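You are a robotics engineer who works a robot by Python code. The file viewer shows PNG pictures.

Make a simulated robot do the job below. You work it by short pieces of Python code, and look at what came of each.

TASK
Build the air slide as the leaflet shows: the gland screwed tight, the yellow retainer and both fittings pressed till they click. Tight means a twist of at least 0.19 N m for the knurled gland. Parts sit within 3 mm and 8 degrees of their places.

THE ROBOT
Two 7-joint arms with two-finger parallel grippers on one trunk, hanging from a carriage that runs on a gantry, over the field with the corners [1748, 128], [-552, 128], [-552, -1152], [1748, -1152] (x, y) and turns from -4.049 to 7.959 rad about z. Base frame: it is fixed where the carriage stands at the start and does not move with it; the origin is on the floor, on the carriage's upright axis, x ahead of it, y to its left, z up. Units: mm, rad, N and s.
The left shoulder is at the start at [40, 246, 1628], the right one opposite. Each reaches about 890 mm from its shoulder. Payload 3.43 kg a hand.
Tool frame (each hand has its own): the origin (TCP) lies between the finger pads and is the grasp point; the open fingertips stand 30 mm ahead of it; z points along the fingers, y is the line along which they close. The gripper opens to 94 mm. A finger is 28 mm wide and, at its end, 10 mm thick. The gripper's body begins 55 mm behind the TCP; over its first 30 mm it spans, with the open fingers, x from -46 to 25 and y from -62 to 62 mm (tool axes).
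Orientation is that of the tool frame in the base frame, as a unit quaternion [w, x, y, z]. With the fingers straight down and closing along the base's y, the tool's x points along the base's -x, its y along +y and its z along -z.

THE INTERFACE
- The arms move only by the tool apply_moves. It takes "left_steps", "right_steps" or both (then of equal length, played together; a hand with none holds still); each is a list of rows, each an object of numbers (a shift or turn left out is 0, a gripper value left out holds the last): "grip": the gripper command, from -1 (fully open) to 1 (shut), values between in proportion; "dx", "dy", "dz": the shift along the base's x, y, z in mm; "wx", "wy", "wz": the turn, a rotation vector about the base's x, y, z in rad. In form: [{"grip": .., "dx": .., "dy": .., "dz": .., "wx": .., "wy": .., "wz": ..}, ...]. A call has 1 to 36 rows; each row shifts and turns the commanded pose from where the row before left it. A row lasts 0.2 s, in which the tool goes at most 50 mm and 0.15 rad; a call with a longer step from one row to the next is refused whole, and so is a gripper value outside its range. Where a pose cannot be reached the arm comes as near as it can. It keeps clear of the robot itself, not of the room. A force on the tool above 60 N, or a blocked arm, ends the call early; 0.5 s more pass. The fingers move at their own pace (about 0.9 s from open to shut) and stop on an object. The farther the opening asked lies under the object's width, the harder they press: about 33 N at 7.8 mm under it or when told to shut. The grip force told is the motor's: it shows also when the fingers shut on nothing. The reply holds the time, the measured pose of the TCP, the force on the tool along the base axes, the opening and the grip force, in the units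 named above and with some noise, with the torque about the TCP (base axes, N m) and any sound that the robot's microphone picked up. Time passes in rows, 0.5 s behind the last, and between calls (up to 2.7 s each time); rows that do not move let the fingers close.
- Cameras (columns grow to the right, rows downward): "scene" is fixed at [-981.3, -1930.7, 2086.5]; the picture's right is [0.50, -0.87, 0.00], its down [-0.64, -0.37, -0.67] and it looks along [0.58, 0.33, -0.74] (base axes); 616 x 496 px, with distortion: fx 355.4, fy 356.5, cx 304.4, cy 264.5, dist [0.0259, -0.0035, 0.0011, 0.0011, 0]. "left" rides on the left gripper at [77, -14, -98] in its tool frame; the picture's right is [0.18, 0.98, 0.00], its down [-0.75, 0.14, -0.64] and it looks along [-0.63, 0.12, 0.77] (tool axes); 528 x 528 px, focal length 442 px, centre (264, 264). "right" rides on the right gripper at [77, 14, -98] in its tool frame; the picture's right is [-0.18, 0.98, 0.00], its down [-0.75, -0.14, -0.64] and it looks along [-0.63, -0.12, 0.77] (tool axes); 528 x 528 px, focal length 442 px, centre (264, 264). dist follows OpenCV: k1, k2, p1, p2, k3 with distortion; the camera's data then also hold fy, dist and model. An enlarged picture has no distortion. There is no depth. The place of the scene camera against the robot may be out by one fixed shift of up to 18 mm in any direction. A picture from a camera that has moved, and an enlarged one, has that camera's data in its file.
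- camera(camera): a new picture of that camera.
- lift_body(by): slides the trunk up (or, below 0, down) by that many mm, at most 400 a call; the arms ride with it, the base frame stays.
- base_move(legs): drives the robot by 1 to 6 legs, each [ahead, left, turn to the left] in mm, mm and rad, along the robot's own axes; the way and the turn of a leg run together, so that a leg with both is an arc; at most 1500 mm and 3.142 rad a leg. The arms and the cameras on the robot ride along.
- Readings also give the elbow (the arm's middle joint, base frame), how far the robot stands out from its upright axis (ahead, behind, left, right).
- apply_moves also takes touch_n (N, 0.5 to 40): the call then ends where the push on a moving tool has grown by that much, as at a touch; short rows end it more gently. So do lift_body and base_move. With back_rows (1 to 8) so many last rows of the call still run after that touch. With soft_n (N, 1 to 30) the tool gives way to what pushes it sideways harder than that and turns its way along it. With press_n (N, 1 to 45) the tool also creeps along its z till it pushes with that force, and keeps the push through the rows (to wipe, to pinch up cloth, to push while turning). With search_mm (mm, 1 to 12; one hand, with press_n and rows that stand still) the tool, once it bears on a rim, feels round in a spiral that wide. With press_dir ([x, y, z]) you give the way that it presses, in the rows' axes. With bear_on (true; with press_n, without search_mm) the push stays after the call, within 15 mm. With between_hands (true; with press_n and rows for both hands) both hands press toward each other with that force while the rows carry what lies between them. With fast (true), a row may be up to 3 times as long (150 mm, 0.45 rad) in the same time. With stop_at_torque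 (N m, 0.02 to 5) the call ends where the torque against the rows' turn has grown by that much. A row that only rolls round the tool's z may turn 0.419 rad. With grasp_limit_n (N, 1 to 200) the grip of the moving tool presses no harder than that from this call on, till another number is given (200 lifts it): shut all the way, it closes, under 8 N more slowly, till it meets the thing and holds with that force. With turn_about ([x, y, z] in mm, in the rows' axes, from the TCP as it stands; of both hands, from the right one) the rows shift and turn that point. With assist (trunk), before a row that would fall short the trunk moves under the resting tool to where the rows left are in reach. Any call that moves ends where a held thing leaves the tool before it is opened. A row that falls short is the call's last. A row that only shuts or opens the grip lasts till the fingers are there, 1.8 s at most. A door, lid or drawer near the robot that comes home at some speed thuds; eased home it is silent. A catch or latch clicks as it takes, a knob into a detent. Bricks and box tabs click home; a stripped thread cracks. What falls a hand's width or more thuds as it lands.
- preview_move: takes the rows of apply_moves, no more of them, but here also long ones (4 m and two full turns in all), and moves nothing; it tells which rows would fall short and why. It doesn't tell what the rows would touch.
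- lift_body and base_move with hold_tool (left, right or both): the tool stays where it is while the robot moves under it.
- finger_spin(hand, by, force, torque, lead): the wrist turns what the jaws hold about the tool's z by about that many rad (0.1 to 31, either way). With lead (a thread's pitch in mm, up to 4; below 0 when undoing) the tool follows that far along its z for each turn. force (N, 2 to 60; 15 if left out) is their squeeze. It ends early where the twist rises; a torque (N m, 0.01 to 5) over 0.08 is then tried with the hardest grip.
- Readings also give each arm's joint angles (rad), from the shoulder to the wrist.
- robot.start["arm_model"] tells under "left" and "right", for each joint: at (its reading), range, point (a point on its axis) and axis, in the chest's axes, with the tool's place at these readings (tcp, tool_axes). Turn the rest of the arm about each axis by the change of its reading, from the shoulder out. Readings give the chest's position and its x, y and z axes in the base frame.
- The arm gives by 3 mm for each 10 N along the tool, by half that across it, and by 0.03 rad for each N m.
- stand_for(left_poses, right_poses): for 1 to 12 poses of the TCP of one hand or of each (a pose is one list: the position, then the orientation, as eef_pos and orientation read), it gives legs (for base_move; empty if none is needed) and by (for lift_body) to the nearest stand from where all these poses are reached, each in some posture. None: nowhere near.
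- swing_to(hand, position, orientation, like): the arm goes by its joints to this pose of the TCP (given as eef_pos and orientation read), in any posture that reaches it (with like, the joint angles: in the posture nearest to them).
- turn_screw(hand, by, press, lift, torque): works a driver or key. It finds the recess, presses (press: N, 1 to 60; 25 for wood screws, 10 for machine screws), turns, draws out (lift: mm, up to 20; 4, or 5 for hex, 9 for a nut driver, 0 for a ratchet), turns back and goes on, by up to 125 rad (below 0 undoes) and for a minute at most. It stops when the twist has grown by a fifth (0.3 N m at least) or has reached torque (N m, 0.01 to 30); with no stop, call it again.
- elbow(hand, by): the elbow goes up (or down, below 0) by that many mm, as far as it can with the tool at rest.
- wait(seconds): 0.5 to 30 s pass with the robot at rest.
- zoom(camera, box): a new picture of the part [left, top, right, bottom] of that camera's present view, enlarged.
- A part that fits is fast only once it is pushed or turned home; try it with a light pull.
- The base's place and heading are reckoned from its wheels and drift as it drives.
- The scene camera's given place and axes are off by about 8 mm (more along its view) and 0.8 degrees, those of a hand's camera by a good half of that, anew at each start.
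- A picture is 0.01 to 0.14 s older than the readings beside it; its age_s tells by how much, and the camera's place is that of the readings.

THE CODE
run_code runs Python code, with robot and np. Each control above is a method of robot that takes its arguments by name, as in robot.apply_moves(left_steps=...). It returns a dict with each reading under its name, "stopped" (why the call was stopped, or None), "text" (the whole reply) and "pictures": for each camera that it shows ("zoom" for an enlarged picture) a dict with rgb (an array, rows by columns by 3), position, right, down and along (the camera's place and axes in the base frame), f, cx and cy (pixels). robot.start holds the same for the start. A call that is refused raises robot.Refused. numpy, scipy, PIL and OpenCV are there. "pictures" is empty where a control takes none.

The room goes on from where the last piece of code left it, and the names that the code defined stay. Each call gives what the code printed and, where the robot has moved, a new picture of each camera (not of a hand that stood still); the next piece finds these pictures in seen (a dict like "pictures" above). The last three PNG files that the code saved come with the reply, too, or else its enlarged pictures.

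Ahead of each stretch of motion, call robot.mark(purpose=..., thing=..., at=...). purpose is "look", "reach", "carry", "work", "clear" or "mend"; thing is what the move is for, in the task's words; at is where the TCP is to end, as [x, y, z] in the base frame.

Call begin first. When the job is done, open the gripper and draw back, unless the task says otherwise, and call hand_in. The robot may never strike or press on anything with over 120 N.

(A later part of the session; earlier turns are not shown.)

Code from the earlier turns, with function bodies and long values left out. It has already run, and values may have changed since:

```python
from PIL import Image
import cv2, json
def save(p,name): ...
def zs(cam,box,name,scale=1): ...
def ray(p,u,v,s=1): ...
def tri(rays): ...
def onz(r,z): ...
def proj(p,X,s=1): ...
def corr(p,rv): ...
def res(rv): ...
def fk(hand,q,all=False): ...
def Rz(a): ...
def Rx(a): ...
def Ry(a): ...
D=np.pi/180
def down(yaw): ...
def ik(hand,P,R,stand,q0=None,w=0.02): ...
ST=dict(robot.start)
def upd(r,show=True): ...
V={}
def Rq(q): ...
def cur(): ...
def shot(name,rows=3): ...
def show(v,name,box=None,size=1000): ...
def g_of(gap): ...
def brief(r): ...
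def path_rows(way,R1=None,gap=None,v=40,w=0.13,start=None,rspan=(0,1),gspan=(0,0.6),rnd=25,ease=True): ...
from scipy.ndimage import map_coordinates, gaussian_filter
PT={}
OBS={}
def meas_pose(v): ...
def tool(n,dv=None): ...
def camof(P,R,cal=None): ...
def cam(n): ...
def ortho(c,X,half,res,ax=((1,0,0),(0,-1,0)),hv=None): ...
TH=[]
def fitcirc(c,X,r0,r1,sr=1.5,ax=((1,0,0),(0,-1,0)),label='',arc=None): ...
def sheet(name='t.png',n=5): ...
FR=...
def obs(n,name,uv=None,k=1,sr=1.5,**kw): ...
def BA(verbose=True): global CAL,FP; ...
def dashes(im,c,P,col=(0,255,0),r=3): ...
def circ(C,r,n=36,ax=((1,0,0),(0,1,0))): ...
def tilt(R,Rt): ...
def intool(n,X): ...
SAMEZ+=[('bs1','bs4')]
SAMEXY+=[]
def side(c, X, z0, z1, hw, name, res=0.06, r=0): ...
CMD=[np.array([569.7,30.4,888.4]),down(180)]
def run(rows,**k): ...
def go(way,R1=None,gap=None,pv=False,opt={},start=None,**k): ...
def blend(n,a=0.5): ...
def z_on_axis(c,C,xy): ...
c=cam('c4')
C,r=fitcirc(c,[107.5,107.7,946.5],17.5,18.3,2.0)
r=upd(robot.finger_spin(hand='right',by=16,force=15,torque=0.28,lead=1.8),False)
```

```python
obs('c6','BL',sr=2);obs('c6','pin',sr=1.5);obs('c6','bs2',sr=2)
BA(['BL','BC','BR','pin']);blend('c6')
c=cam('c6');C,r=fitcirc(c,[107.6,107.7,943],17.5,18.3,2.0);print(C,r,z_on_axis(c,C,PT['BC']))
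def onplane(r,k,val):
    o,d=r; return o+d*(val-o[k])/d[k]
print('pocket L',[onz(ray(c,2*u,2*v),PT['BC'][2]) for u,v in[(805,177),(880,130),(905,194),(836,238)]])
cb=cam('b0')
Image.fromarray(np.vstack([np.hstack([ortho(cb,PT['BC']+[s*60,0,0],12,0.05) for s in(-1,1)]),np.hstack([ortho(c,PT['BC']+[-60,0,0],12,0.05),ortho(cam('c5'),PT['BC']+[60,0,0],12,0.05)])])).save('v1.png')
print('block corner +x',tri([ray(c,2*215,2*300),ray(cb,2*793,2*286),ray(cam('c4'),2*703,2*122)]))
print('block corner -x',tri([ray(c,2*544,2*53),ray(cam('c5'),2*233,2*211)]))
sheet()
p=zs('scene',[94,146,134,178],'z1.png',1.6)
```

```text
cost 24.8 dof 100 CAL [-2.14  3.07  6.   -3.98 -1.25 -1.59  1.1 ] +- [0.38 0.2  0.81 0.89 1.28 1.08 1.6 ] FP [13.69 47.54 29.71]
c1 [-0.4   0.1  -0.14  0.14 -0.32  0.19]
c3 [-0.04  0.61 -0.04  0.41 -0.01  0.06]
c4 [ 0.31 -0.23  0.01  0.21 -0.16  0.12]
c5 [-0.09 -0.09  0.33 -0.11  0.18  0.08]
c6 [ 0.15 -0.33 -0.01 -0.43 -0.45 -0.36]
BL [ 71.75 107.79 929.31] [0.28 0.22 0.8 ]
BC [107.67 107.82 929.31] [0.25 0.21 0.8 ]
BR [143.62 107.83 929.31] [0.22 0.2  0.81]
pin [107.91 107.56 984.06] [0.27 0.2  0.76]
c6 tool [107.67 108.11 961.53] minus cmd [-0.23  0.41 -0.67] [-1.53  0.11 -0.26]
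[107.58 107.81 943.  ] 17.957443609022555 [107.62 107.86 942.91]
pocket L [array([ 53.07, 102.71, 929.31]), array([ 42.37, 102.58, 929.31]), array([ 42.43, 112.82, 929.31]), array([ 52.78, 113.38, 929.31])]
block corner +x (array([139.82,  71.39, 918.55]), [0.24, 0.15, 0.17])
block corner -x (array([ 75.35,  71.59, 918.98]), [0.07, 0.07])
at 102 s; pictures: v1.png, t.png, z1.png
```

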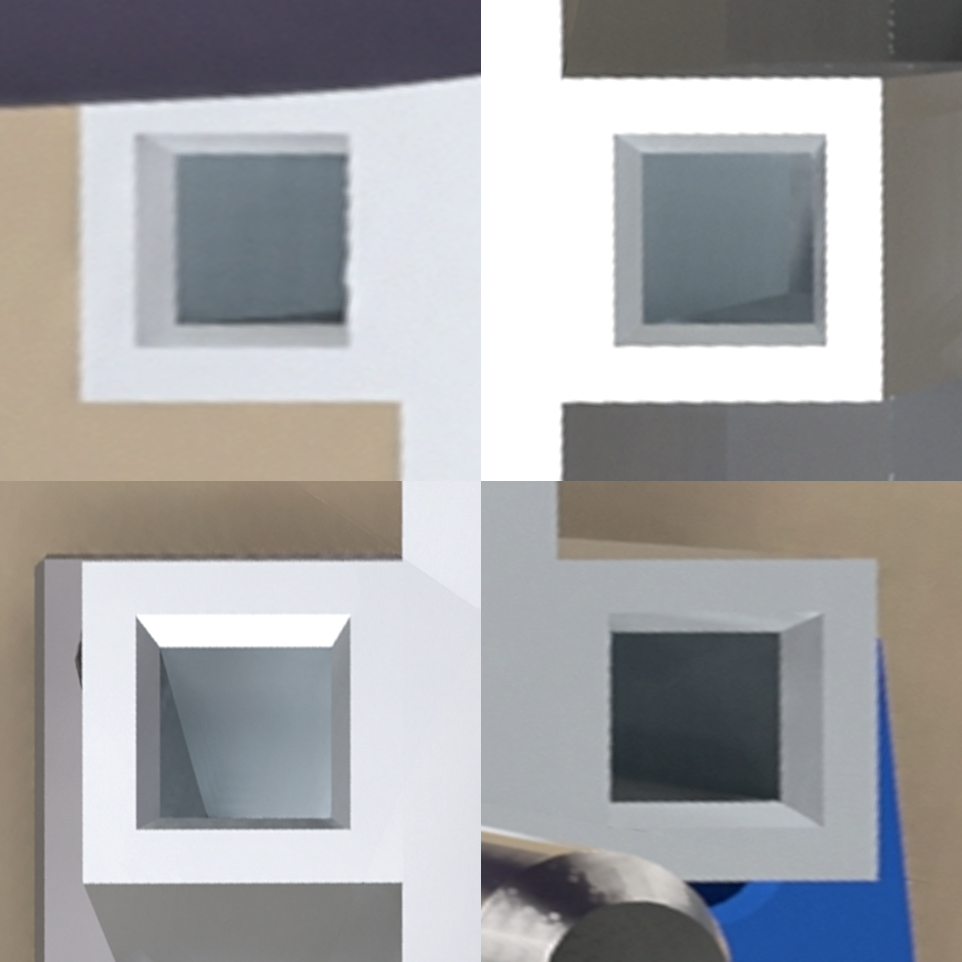

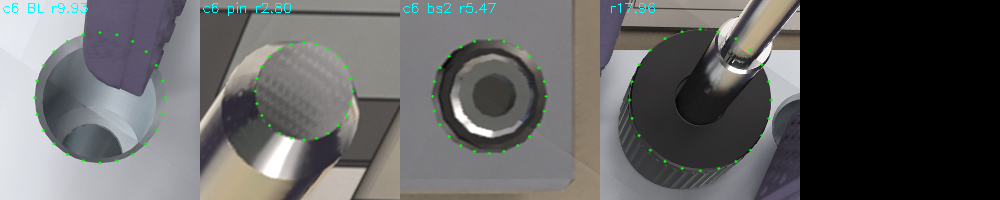

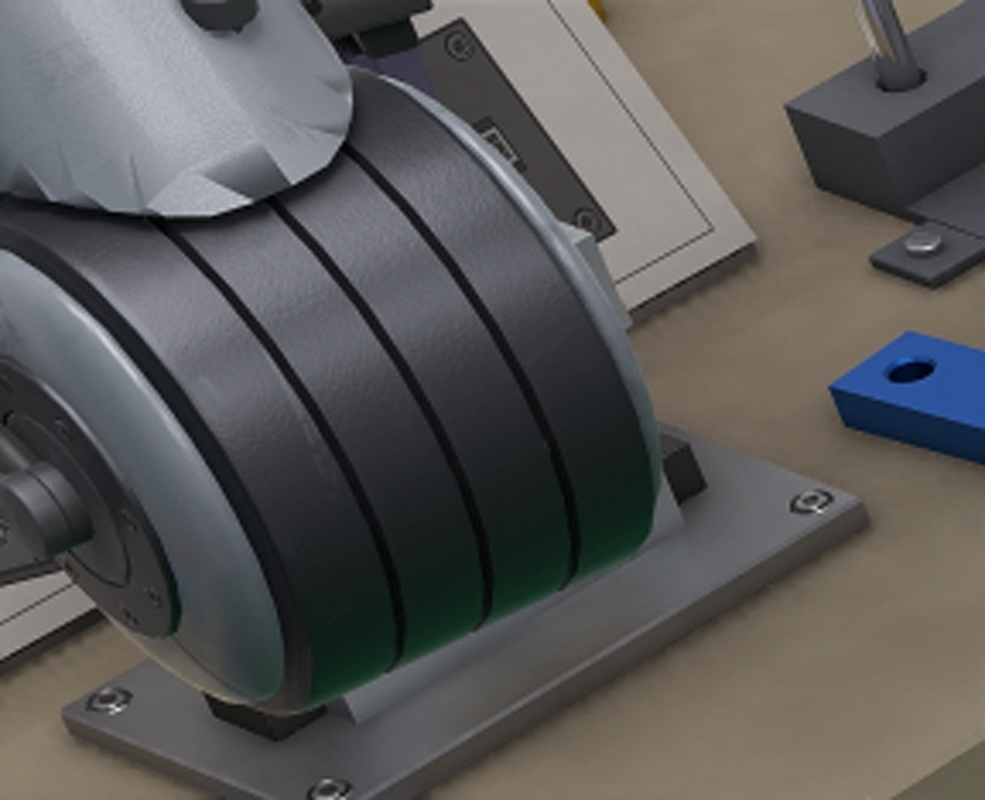

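```python
FR['gl2']=(942.9,17.9,18.2);PT['gl2']=np.array([107.6,107.85,942.9]);obs('c6','gl2');TH.clear();SAMEXY+=[('gl2','BC')]
print(PT['bushN'],PT['bushF'])
b=PT['bushN']
robot.mark(purpose='reach',thing='first bush',at=[503,12,901])
go([(107.8,107.9,1030),(200,85,1025),(b[0]-8,b[1]+2,965),(b[0],b[1],925)],down(180),gap=40,rnd=20,rspan=(0.2,0.92),gspan=(0.4,1),w=0.149)
shot('d0');obs('d0','bushN');BA(['bushN']);blend('d0');sheet()
```

```text
[503.23  12.02 878.52] [472.45 310.43 878.52]
clock: 107.4 | eef_pos: [502.7, 13.0, 924.7] | orientation: [0.001, 1.0, 0.002, 0.001] | wrist_force: [-0.1, -0.1, 0.0] | wrist_torque: [0.01, 0.0, 0.0] | finger_gap: 40.3 | grasp_force: 0.0 | joint angles: [-0.293, -0.208, 0.642, 1.848, -0.141, -1.489, -2.086] | right joints allow a turn about the tool's z of: [2.967, -3.142] | chest position: [99.4, -247.3, 1502.6]
cost 27.3 dof 104 CAL [-2.08  3.08  5.96 -4.05 -1.42 -1.46  1.29] +- [0.38 0.2  0.81 0.88 1.27 1.07 1.58] FP [13.69 47.56 29.72]
c3 [-0.05  0.63 -0.03  0.42 -0.    0.05]
c4 [ 0.29 -0.22 -0.01  0.23 -0.15  0.13]
c5 [-0.09 -0.08  0.36 -0.09  0.19  0.07]
c6 [ 0.16 -0.33  0.01 -0.43 -0.47 -0.3 ]
d0 [ 0.47 -0.33 -0.3  -0.1  -0.14 -0.  ]
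bushN [503.11  12.11 878.75] [0.32 0.25 0.85]
d0 tool [502.87  11.81 924.05] minus cmd [-0.36 -0.21 -0.95] [-1.25 -2.77  4.06]
at 107 s; pictures: scene, right, t.png
```

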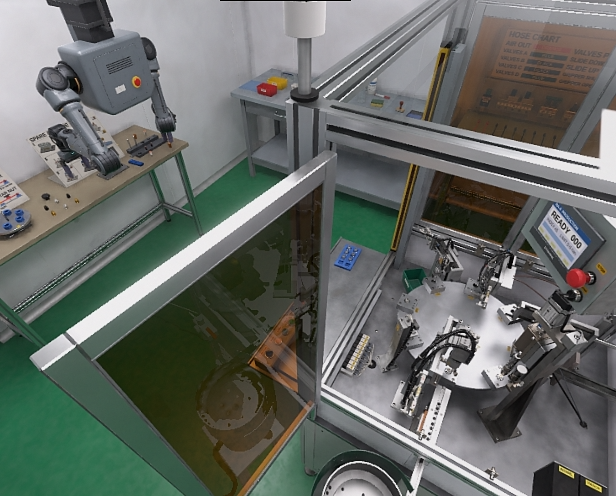

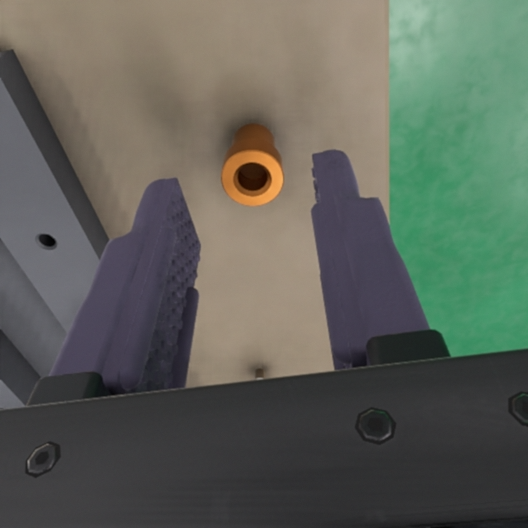

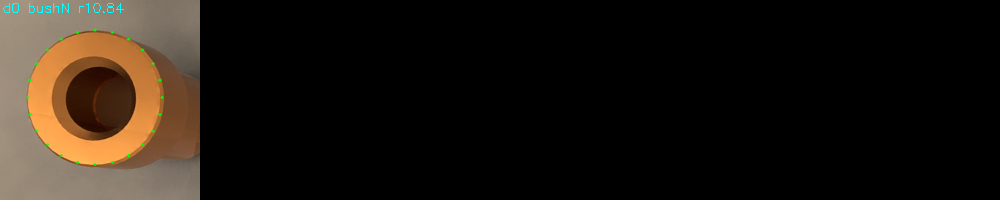

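```python
b=PT['bushN']
rows=path_rows([(b[0],b[1],901.3)],down(180),start=tuple(CMD),v=10)+[{},{'grip':1}]
run(rows)
shot('d1');P,R=tool('d1');C,r=fitcirc(cam('d1'),PT['bushN'],10.6,11.3,1.5);buT=intool('d1',C);print(P,buT,r,tilt(R,down(180)))
assert 17<ST['right_finger_gap']<24
t=PT['BL'];tx,ty=t[0]-buT[0],t[1]+buT[1]
robot.mark(purpose='carry',thing='first bush',at=[tx,ty,961])
go([(b[0],b[1],960),(170,98,1044),(tx,ty,1044),(tx,ty,989)],down(180),rnd=22)
shot('d2');show(V['d2'],'v1.png',size=1056)
```

```text
clock: 109.1 | eef_pos: [504.3, 12.1, 902.9] | orientation: [0.001, 1.0, 0.002, 0.001] | wrist_force: [0.6, -1.0, 0.3] | mean force: [0.3, 0.04, 0.22] | wrist_torque: [0.0, -0.01, -0.02] | finger_gap: 20.4 | grasp_force: 32.7 | joint angles: [-0.291, -0.19, 0.634, 1.777, -0.14, -1.429, -2.072] | right joints allow a turn about the tool's z of: [0.524, -2.967] | chest position: [99.4, -247.4, 1502.6]
[503.57  11.81 903.17] [-0.98 -0.28 24.42] 10.723383458646618 [-1.74 -3.    3.94]
clock: 113.5 | eef_pos: [74.1, 106.6, 989.5] | orientation: [0.0, 1.0, 0.0, 0.0] | wrist_force: [0.1, 0.2, -0.8] | wrist_torque: [-0.01, 0.0, 0.01] | finger_gap: 20.1 | grasp_force: 32.9 | joint angles: [0.045, -0.03, -0.714, 1.639, 0.052, -1.691, -0.89] | right joints allow a turn about the tool's z of: [4.887, -2.443] | chest position: [99.4, -247.3, 1502.6]
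at 114 s; pictures: scene, right, v1.png
```

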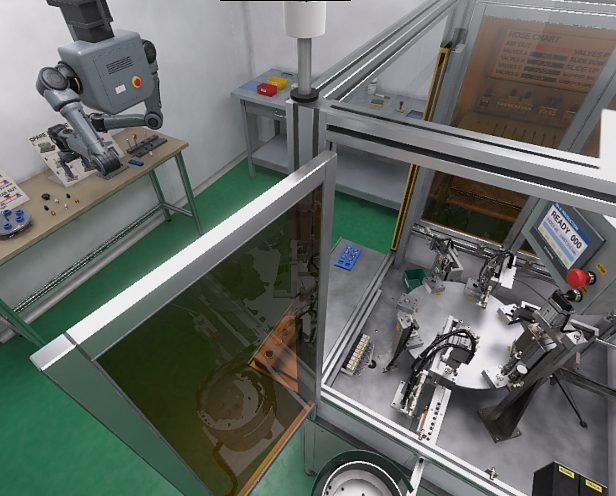

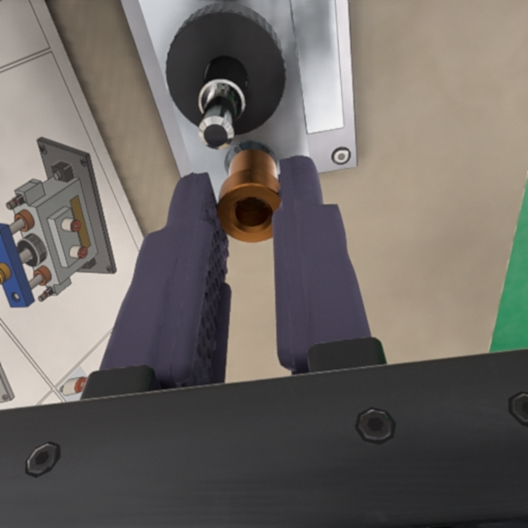

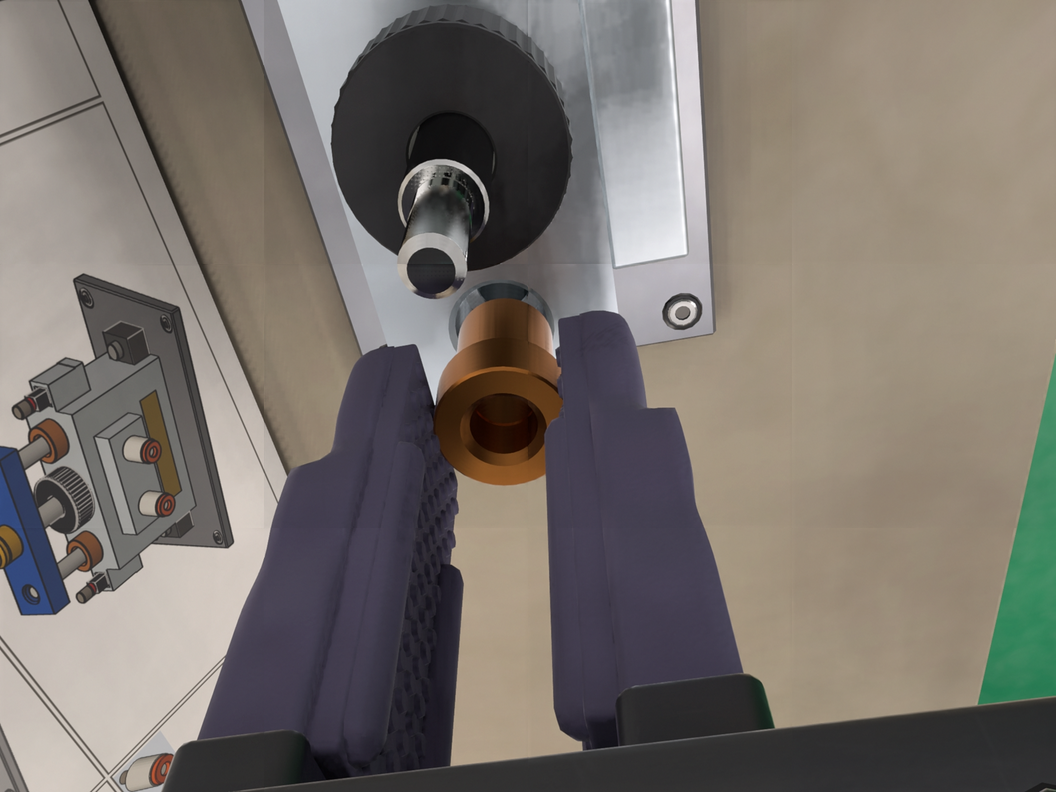

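```python
obs('d2','gl2');obs('d2','pin');obs('d2','bs4');obs('d2','BL',arc=(-60,100));BA(['BL']);blend('d2')
def held_bush(n,T):
    P,R=tool(n);c=cam(n);ax=(R[:,0],R[:,1])
    C,r=fitcirc(c,P+R@T,10.4,11.2,1.5,ax=ax,label='top'); B,rb=fitcirc(c,P+R@(T+[0,0,28.5]),7.7,8.7,1.2,ax=ax,arc=(-75,60),label='bot')
    print(n,'top',C,intool(n,C),round(r,2),'bottom',B,intool(n,B),round(rb,2),tilt(R,down(180))); return C,B
held_bush('d1',buT);held_bush('d2',buT);held_bush('d0',intool('d0',PT['bushN']));sheet(n=6)
```

```text
cost 40.1 dof 112 CAL [-2.26  2.89  6.05 -5.03 -0.73 -1.77  1.24] +- [0.35 0.18 0.8  0.79 1.22 1.05 1.56] FP [13.67 47.49 29.71]
c4 [ 0.36 -0.3  -0.1   0.37 -0.16  0.22]
c5 [-0.12 -0.01  0.63  0.    0.29 -0.  ]
c6 [ 0.19 -0.49  0.23 -0.12  0.01 -1.24]
d0 [ 0.49 -0.33 -0.3  -0.1  -0.15 -0.  ]
d2 [-0.24  0.28 -0.19 -0.8  -0.43  1.02]
BL [ 71.82 107.83 929.4 ] [0.26 0.21 0.78]
d2 tool [ 72.94 106.4  987.87] minus cmd [ 0.21 -1.13 -1.13] [-0.18 -0.19  2.67]
d1 top [502.63  12.08 878.75] [-1.02 -0.32 24.42] 10.73 bottom [503.07  12.05 850.25] [-0.65 -0.33 52.92] 8.5 [-1.74 -3.    3.94]
d2 top [ 72.25 106.63 963.45] [-0.69 -0.24 24.42] 11.07 bottom [ 72.14 106.75 934.95] [-0.81 -0.37 52.92] 8.61 [-0.18 -0.19  2.67]
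d0 top [503.01  12.16 878.57] [-0.01 -0.4  45.47] 10.81 bottom [503.14  11.85 850.07] [ 0.05 -0.14 73.97] 8.44 [-1.25 -2.78  4.06]
at 114 s; pictures: t.png
```

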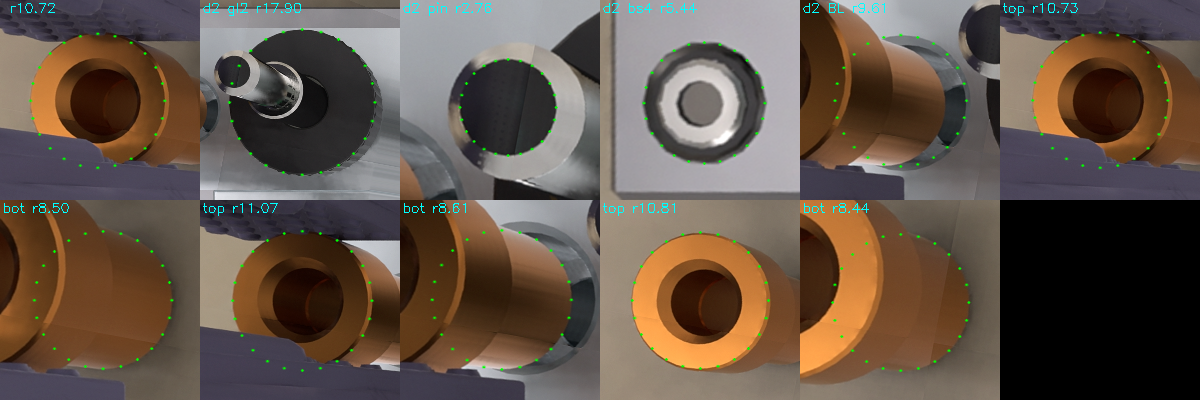

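```python
rows=[{'dx':-0.4,'dy':1.05,'dz':-1.5},{'dz':-2.5}]+[{'dz':-3}]*8
r=run(rows,touch_n=6)
print('bush top',cur()[0][2]-24.0)
```

```text
clock: 116.0 | eef_pos: [72.3, 108.2, 961.3] | orientation: [0.0, 1.0, 0.0, 0.001] | wrist_force: [-0.4, -1.2, 2.4] | wrist_torque: [-0.07, -0.03, -0.05] | finger_gap: 20.1 | grasp_force: 32.6 | joint angles: [0.047, -0.037, -0.709, 1.559, 0.047, -1.62, -0.89] | right joints allow a turn about the tool's z of: [2.618, -3.316] | chest position: [99.4, -247.4, 1502.7]
bush top 937.3
at 116 s; pictures: scene, right
```

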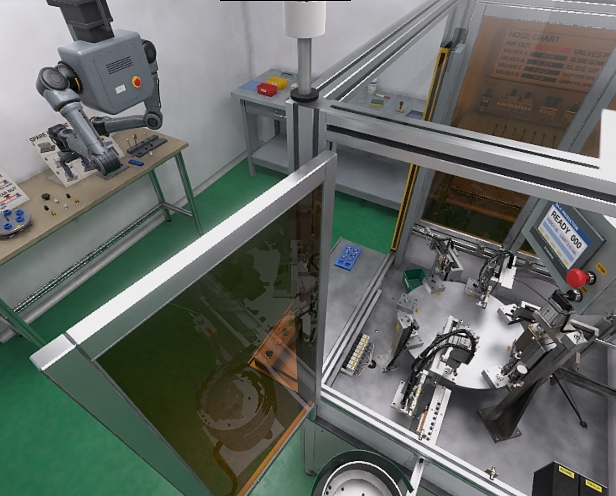

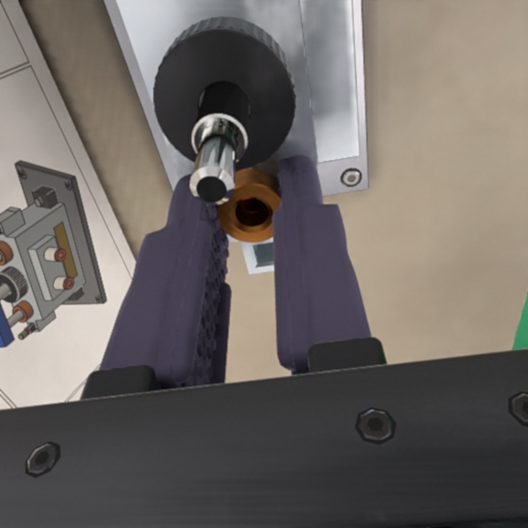

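```python
robot.mark(purpose='clear',thing='first bush',at=[72,108,1030])
run([{'grip':g_of(40)}])
shot('d3');show(V['d3'],'v1.png',(600,0,1500,1200),700)
obs('d3','gl2');obs('d3','bs4');BA(False);blend('d3')
c=cam('d3');C,r=fitcirc(c,[71.8,107.8,937.5],10.4,11.2,2);print(C,r,z_on_axis(c,C,PT['BL']));sheet()
```

```text
clock: 117.0 | eef_pos: [72.1, 109.0, 961.3] | orientation: [0.0, 1.0, 0.0, 0.001] | wrist_force: [0.4, -0.5, 0.1] | mean force: [0.08, -0.43, 1.33] | wrist_torque: [0.02, 0.01, -0.02] | finger_gap: 40.4 | grasp_force: 0.0 | joint angles: [0.047, -0.037, -0.709, 1.553, 0.047, -1.616, -0.89] | right joints allow a turn about the tool's z of: [2.618, -3.316] | chest position: [99.4, -247.3, 1502.6]
cost 41.8 dof 116 CAL [-2.19  2.93  5.99 -4.96 -0.87 -1.57  1.32] +- [0.34 0.18 0.79 0.78 1.2  1.03 1.55] FP [13.68 47.52 29.72]
d3 tool [ 72.05 108.08 960.68] minus cmd [-0.39  0.06  0.25] [-0.54 -1.9   0.27]
[ 71.12 108.31 937.5 ] 11.085112781954885 [ 71.82 108.15 938.57]
at 117 s; pictures: scene, right, v1.png, t.png
```

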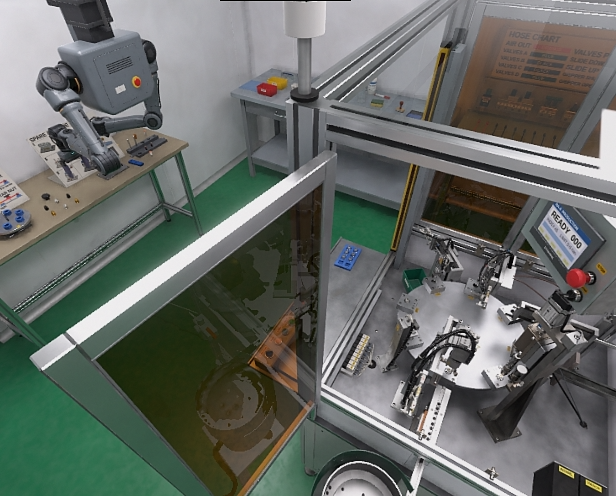

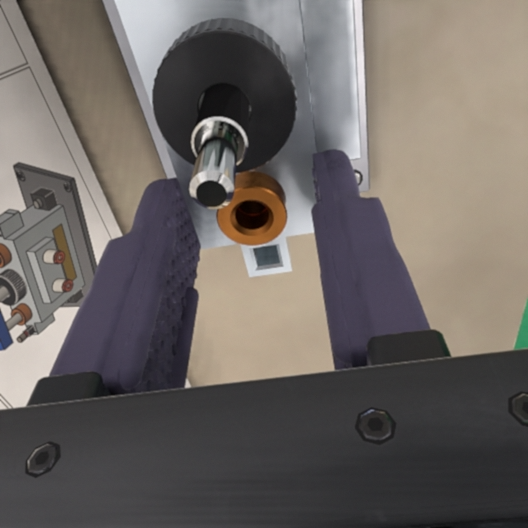

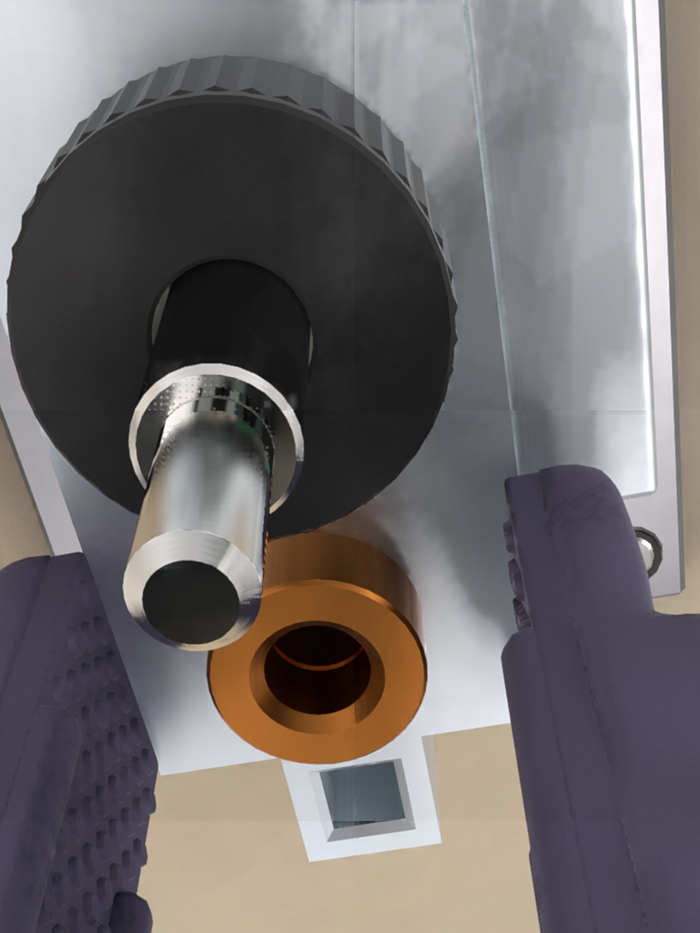

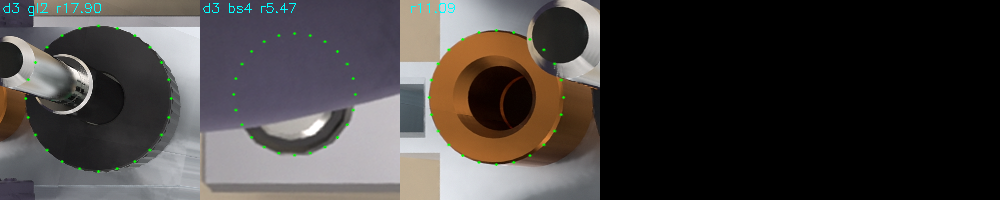

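```python
c=cam('a2');A=onz(ray(c,672*2.112,378*2.112),852);F=onz(ray(c,310*2.112,428*2.112),852);B=onplane(ray(c,441*2.112,722*2.112),0,A[0]);print(A,F,B,np.arctan2(B[1]-A[1],B[2]-A[2])/D)
b=PT['bushF']
robot.mark(purpose='reach',thing='second bush',at=[b[0],b[1],902])
go([(72,108,1030),(360,160,1020),(b[0]-3,b[1]-6,975),(b[0],b[1],925)],down(180),rnd=25)
shot('e0');obs('e0','bushF');BA(['bushF']);blend('e0');sheet();show(V['e0'],'v1.png',size=1056)
```

```text
[269.66 188.38 852.  ] [275.52 379.32 852.  ] [ 269.66  301.05 1043.54] 30.4661694715835
clock: 121.3 | eef_pos: [473.8, 310.2, 924.3] | orientation: [0.001, 1.0, 0.0, 0.001] | wrist_force: [0.4, -0.3, -0.8] | wrist_torque: [-0.02, 0.01, -0.04] | finger_gap: 40.4 | grasp_force: 0.0 | joint angles: [0.456, 0.136, 0.229, 0.899, -0.091, -1.374, -1.73] | right joints allow a turn about the tool's z of: [6.283, -3.665] | chest position: [99.4, -247.4, 1502.8]
cost 42.2 dof 118 CAL [-2.2   2.94  5.98 -4.96 -0.8  -1.43  1.32] +- [0.34 0.18 0.79 0.78 1.2  1.   1.54] FP [13.68 47.52 29.71]
c6 [ 0.16 -0.42  0.22 -0.07  0.05 -1.25]
d0 [ 0.49 -0.35 -0.31 -0.11 -0.15 -0.  ]
d2 [-0.33  0.36 -0.2  -0.69 -0.4   0.93]
d3 [ 0.37 -0.39 -0.09 -0.31 -0.11  0.18]
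e0 [-0.26  0.    0.14  0.    0.08 -0.  ]
bushF [472.46 310.34 878.56] [0.32 0.29 0.84]
e0 tool [473.29 310.68 924.6 ] minus cmd [ 0.88  0.35 -0.4 ] [-0.61 -2.06  1.27]
at 121 s; pictures: scene, right, t.png, v1.png
```

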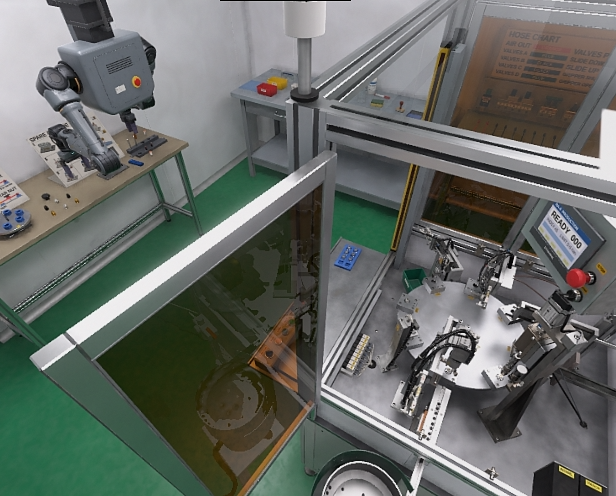

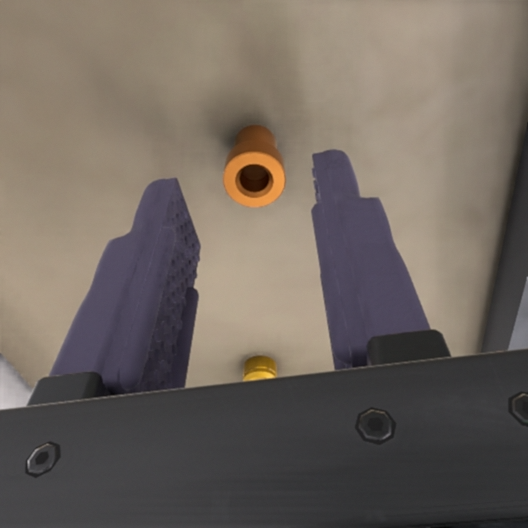

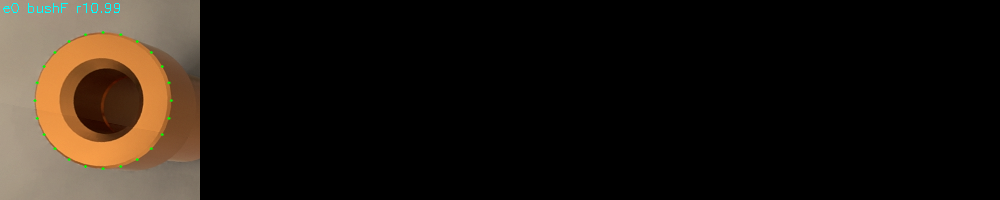

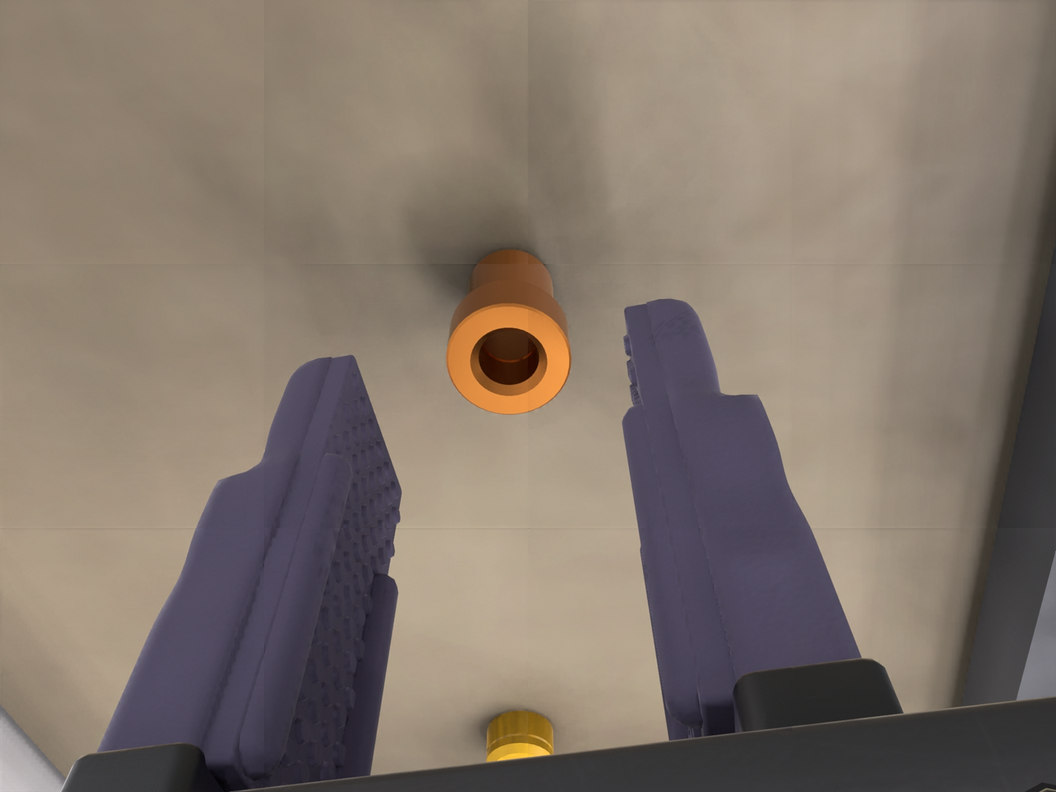

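```python
b=PT['bushF']
run(path_rows([(b[0],b[1],902)],down(180),start=tuple(CMD),v=10)+[{},{'grip':1}])
shot('e1');P,R=tool('e1');C,r=fitcirc(cam('e1'),b,10.6,11.3,1.5);buT=intool('e1',C);print(P,buT,r,tilt(R,down(180)))
assert 17<ST['right_finger_gap']<24
t=PT['BR'];tx,ty=t[0]-buT[0],t[1]+buT[1]
robot.mark(purpose='carry',thing='second bush',at=[tx,ty,961])
go([(b[0],b[1],950),(405,205,1018),(300,145,1018),(tx+8,ty,1008),(tx,ty,989)],down(180),rnd=30)
shot('e2');show(V['e2'],'v1.png',size=1056)
```

```text
clock: 122.8 | eef_pos: [474.1, 309.7, 902.1] | orientation: [0.001, 1.0, 0.0, 0.001] | wrist_force: [0.3, -0.9, -0.1] | mean force: [0.05, 0.21, -0.26] | wrist_torque: [-0.02, 0.01, 0.0] | finger_gap: 21.1 | grasp_force: 32.8 | joint angles: [0.489, 0.147, 0.215, 0.782, -0.087, -1.29, -1.728] | right joints allow a turn about the tool's z of: [6.283, -2.443] | chest position: [99.4, -247.4, 1502.8]
[473.68 310.5  902.23] [-1.41 -0.27 23.66] 10.68654135338346 [-1.5  -1.64  0.73]
clock: 126.5 | eef_pos: [146.6, 108.0, 990.0] | orientation: [0.001, 1.0, 0.0, 0.001] | wrist_force: [0.3, 0.3, -0.1] | wrist_torque: [-0.01, 0.0, 0.0] | finger_gap: 21.1 | grasp_force: 32.9 | joint angles: [-0.056, 0.04, -0.56, 1.773, 0.04, -1.707, -1.031] | right joints allow a turn about the tool's z of: [4.887, -2.618] | chest position: [99.8, -247.6, 1503.0]
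at 126 s; pictures: scene, right, v1.png
```

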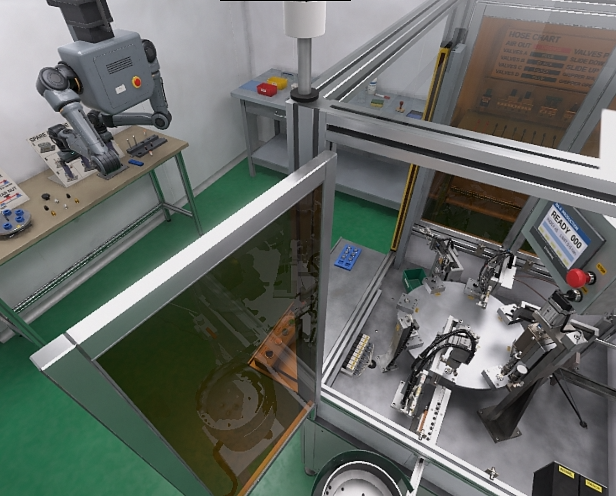

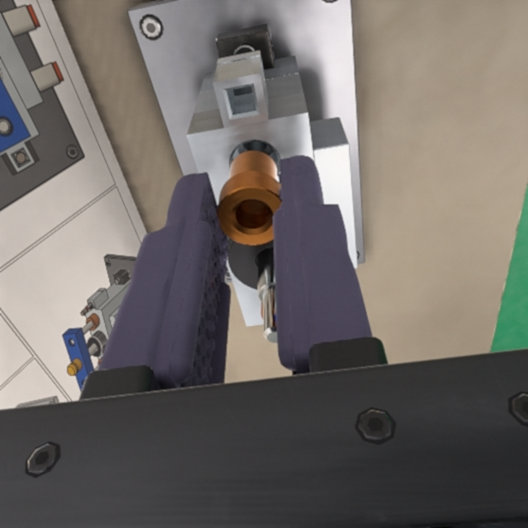

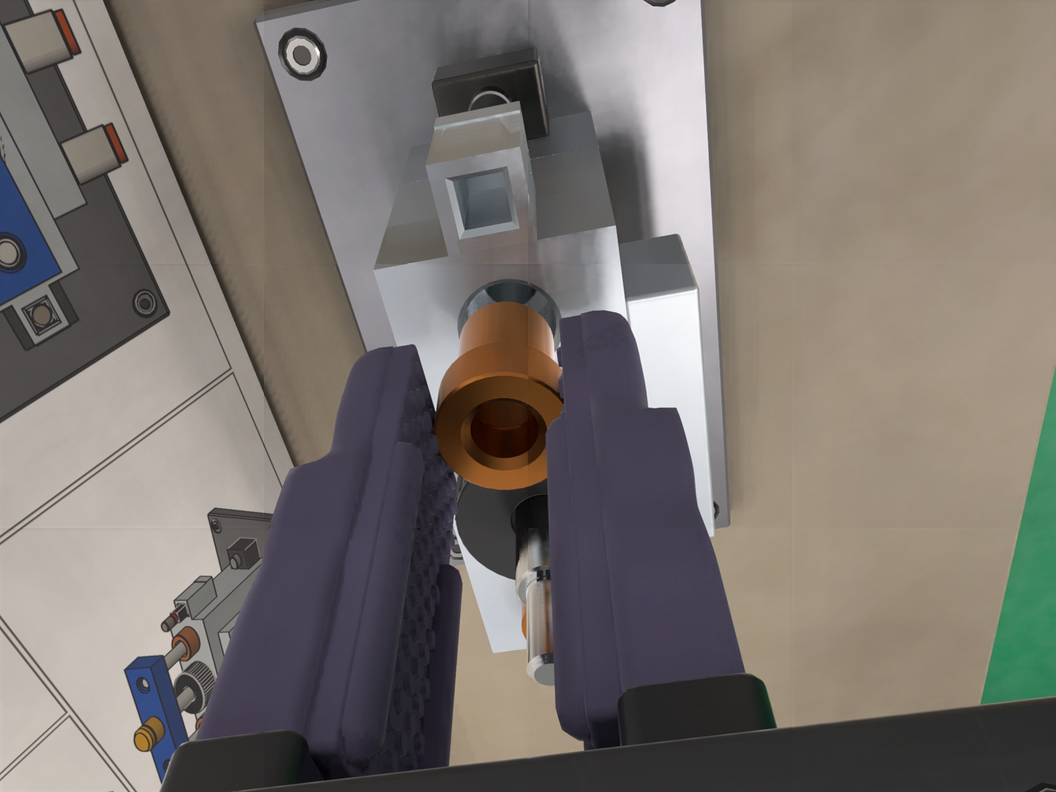

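```python
def fitsq(c,X,r0=5.1,r1=5.6,sr=1.5,label=''):
    half=(r1+sr)*1.25; res=half/100; im=ortho(c,X,half,res)
    g=gaussian_filter(np.sqrt(im.astype(np.float32)+5),(1.0,1.0,0)); gy,gx=np.gradient(g,axis=(0,1))
    t=np.linspace(-.92,.92,30);o=np.ones(30); ux=np.r_[o,-o,t,t];uy=np.r_[t,t,o,-o];cs=np.r_[o,o,0*o,0*o];sn=1-cs
    def sc(P):
        x=(100+(P[:,0:1]+P[:,2:3]*ux)/res).astype(np.float32); y=(100+(P[:,1:2]+P[:,2:3]*uy)/res).astype(np.float32)
        return np.sqrt(np.linalg.norm(cv2.remap(gx,x,y,1)*cs[:,None]+cv2.remap(gy,x,y,1)*sn[:,None],axis=-1)).mean(1)
    G=np.array(np.meshgrid(np.linspace(-sr,sr,45),np.linspace(-sr,sr,45),np.linspace(r0,r1,8))).reshape(3,-1).T; b=G[np.argmax(sc(G))]
    G=b+np.array(np.meshgrid(*[np.linspace(-.08,.08,11)]*3)).reshape(3,-1).T; b=G[np.argmax(sc(G))]
    tt=im[:200,:200].copy()
    for x,y in zip(ux[::4],uy[::4]): cv2.circle(tt,(int(round(100+(b[0]+b[2]*x)/res)),int(round(100+(b[1]+b[2]*y)/res))),1,(0,255,0),-1)
    cv2.putText(tt,f'{label} {b[2]:.2f}',(2,12),0,0.45,(0,155,255),1); TH.append(tt)
    return np.array(X,float)+[b[0],-b[1],0],b[2]
def obsq(n,m,sr=1.5):
    c=cam(n);C,r=fitsq(c,PT[m],5.25,5.45,sr,label=n+m);OBS[(n,m)]=proj(c,C)
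PT['PL']=PT['BC']+[-60,0,0];PT['PR']=PT['BC']+[60,0,0];FR['PL']=FR['PR']=(929,0,0);SAMEZ+=[('PL','BC'),('PR','BC')]
for n,m in [('b0','PL'),('b0','PR'),('c6','PL'),('c5','PR'),('b2','PL'),('c4','PL'),('d3','PL'),('e2','PR')]: obsq(n,m,0.5 if n!='e2' else 1.5)
obs('e2','bs1');BA(False);obs('e2','BR',arc=(-90,80),sr=0.6);BA(['BR','PL','PR']);blend('e2')
C,B=held_bush('e2',buT);sheet(n=6)
```

```text
cost 44.7 dof 134 CAL [-2.15  2.98  5.98 -4.68 -1.1  -1.48  1.21] +- [0.33 0.17 0.78 0.7  1.12 0.98 1.47] FP [13.69 47.54 29.71]
cost 44.8 dof 136 CAL [-2.15  2.98  5.97 -4.66 -1.08 -1.46  1.23] +- [0.33 0.17 0.78 0.69 1.12 0.98 1.47] FP [13.69 47.54 29.71]
d0 [ 0.49 -0.35 -0.31 -0.11 -0.15 -0.  ]
d2 [-0.34  0.33 -0.2  -0.64 -0.52  0.89]
d3 [ 0.39 -0.39 -0.03 -0.32 -0.18 -0.18]
e0 [-0.26  0.    0.14  0.    0.08 -0.  ]
e2 [-0.2   0.29  0.04  0.18  0.37  0.24]
BR [143.68 107.8  929.35] [0.2  0.17 0.77]
PL [ 47.82 107.81 929.35] [0.29 0.2  0.77]
PR [167.6  107.81 929.34] [0.22 0.18 0.77]
e2 tool [145.54 108.1  989.75] minus cmd [0.46 0.56 0.75] [-2.05 -1.57  1.08]
e2 top [144.15 108.32 966.09] [-1.43 -0.27 23.66] 10.7 bottom [144.47 108.19 937.59] [-1.15 -0.2  52.16] 8.65 [-2.05 -1.57  1.08]
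at 126 s; pictures: t.png
```

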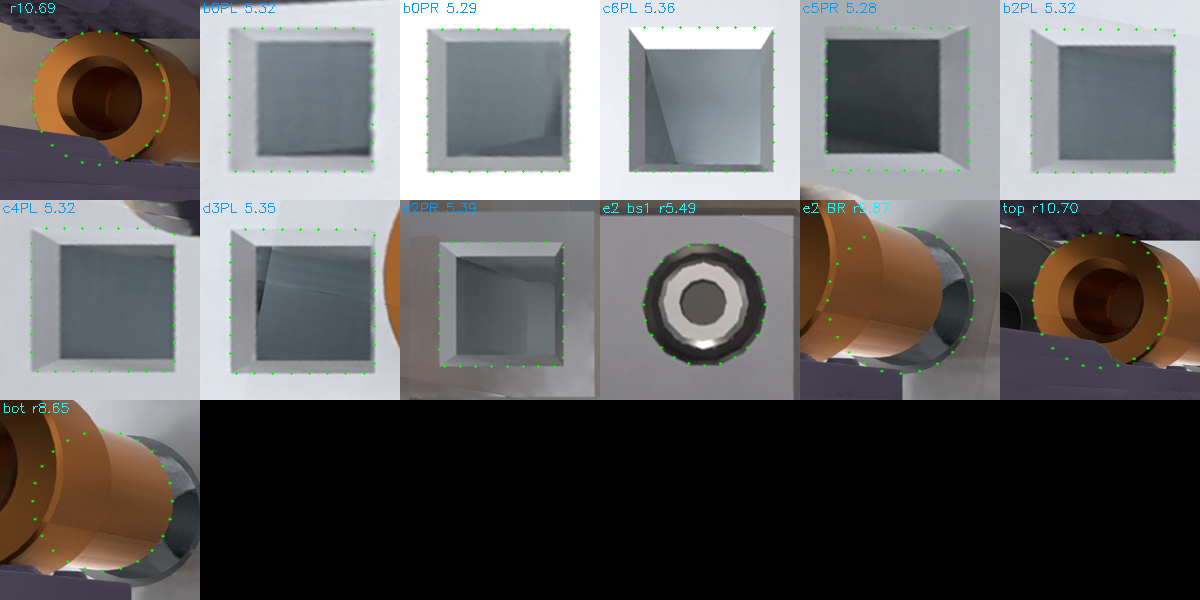

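```python
rows=[{'dx':-0.7,'dy':-0.4,'dz':-3},{'dz':-3}]+[{'dz':-3.3}]*7
r=run(rows,touch_n=6)
top=cur()[0][2]-23.7;print('bush top',top)
assert top<940
robot.mark(purpose='clear',thing='second bush',at=[145,108,1010])
run([{'grip':g_of(36)}])
shot('e3');obsq('e3','PR');obs('e3','bs1');BA(False);blend('e3')
c=cam('e3');C,r=fitcirc(c,[143.7,107.8,938.5],10.4,11.2,2);print(C,r,z_on_axis(c,C,PT['BR']));sheet();print(PT['rod1'],PT['rod2'])
```

```text
clock: 128.5 | eef_pos: [144.6, 107.5, 962.5] | orientation: [0.001, 1.0, 0.0, 0.001] | wrist_force: [0.6, -1.3, 3.3] | wrist_torque: [-0.06, 0.0, 0.04] | finger_gap: 21.1 | grasp_force: 33.3 | joint angles: [-0.058, 0.038, -0.559, 1.698, 0.037, -1.632, -1.028] | right joints allow a turn about the tool's z of: [5.061, -3.142] | chest position: [99.7, -247.6, 1503.0]
bush top 938.8
clock: 129.3 | eef_pos: [144.3, 108.6, 960.8] | orientation: [0.001, 1.0, 0.0, 0.0] | wrist_force: [-0.2, 0.2, 0.2] | mean force: [0.06, -0.42, 1.22] | wrist_torque: [0.0, -0.04, 0.02] | finger_gap: 36.0 | grasp_force: 0.0 | joint angles: [-0.058, 0.038, -0.559, 1.696, 0.035, -1.628, -1.03] | right joints allow a turn about the tool's z of: [5.061, -3.142] | chest position: [99.7, -247.5, 1502.9]
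cost 47.6 dof 140 CAL [-2.13  2.99  5.97 -4.64 -1.2  -1.43  1.16] +- [0.33 0.17 0.78 0.69 1.11 0.98 1.46] FP [13.69 47.55 29.72]
e3 tool [144.3  107.52 960.84] minus cmd [-0.31  0.1   0.56] [-0.24 -0.26  1.38]
[143.44 107.62 938.5 ] 11.03157894736842 [143.59 107.59 938.73]
[327.83 185.7  943.36] [377.85 185.72 943.35]
at 129 s; pictures: scene, right, t.png
```

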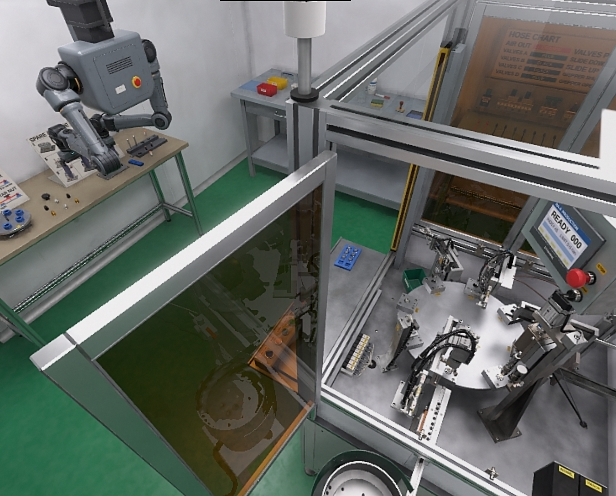

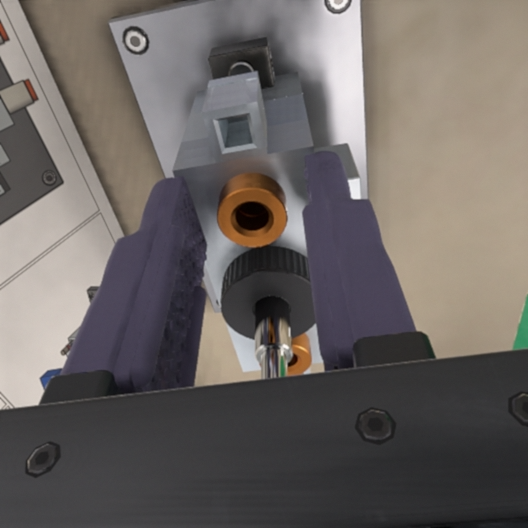

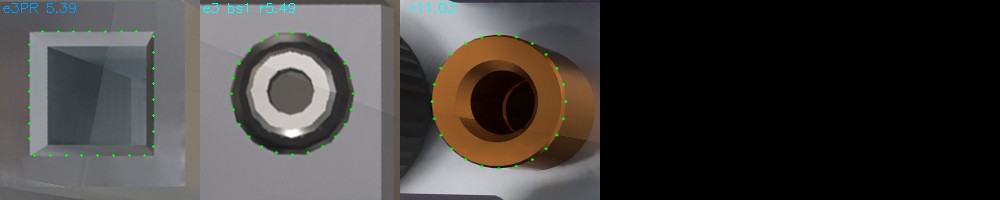

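```python
b=PT['rod1']
robot.mark(purpose='reach',thing='first guide rod',at=[b[0],b[1],955])
go([(145,107.6,1000),(b[0]-6,b[1]-3,1003),(b[0],b[1],985)],down(180),gap=30,rnd=25,gspan=(0.3,1))
shot('f0');obs('f0','rod1');obs('f0','rod2');BA(['rod1','rod2']);blend('f0');show(V['f0'],'v1.png',size=1056)
c=cam('f0')
for m in('rod1','rod2'): print(fitcirc(c,[*PT[m][:2],873.3],5.5,7.5,1.5,arc=(-110,110)))
sheet()
```

```text
clock: 131.4 | eef_pos: [327.4, 185.1, 984.2] | orientation: [0.0, 1.0, -0.003, -0.002] | wrist_force: [0.6, 0.6, 0.1] | wrist_torque: [-0.02, -0.02, 0.0] | finger_gap: 30.0 | grasp_force: 0.0 | joint angles: [-0.014, -0.012, 0.002, 1.703, -0.087, -1.691, -1.461] | right joints allow a turn about the tool's z of: [5.411, -2.443] | chest position: [99.7, -247.6, 1503.0]
cost 49.8 dof 144 CAL [-2.12  3.02  5.95 -4.61 -1.13 -1.3   1.31] +- [0.32 0.17 0.78 0.69 1.11 0.96 1.44] FP [13.69 47.55 29.72]
d3 [ 0.34 -0.33 -0.01 -0.31 -0.18 -0.18]
e0 [-0.22  0.    0.12  0.    0.07 -0.  ]
e2 [-0.26  0.35  0.03  0.15  0.39  0.26]
e3 [ 0.6  -0.49 -0.23 -0.03 -0.21 -0.13]
f0 [-0.39 -0.22  0.42 -0.06  0.16 -0.1 ]
rod1 [327.95 185.74 943.32] [0.33 0.19 0.8 ]
rod2 [377.9  185.76 943.3 ] [0.28 0.19 0.8 ]
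f0 tool [326.49 184.54 984.76] minus cmd [-1.34 -1.16 -0.24] [ 0.52  2.53 -6.15]
(array([327.38, 185.9 , 873.3 ]), np.float64(6.7503007518797))
(array([376.81, 184.35, 873.3 ]), np.float64(5.5))
at 131 s; pictures: scene, right, v1.png, t.png
```

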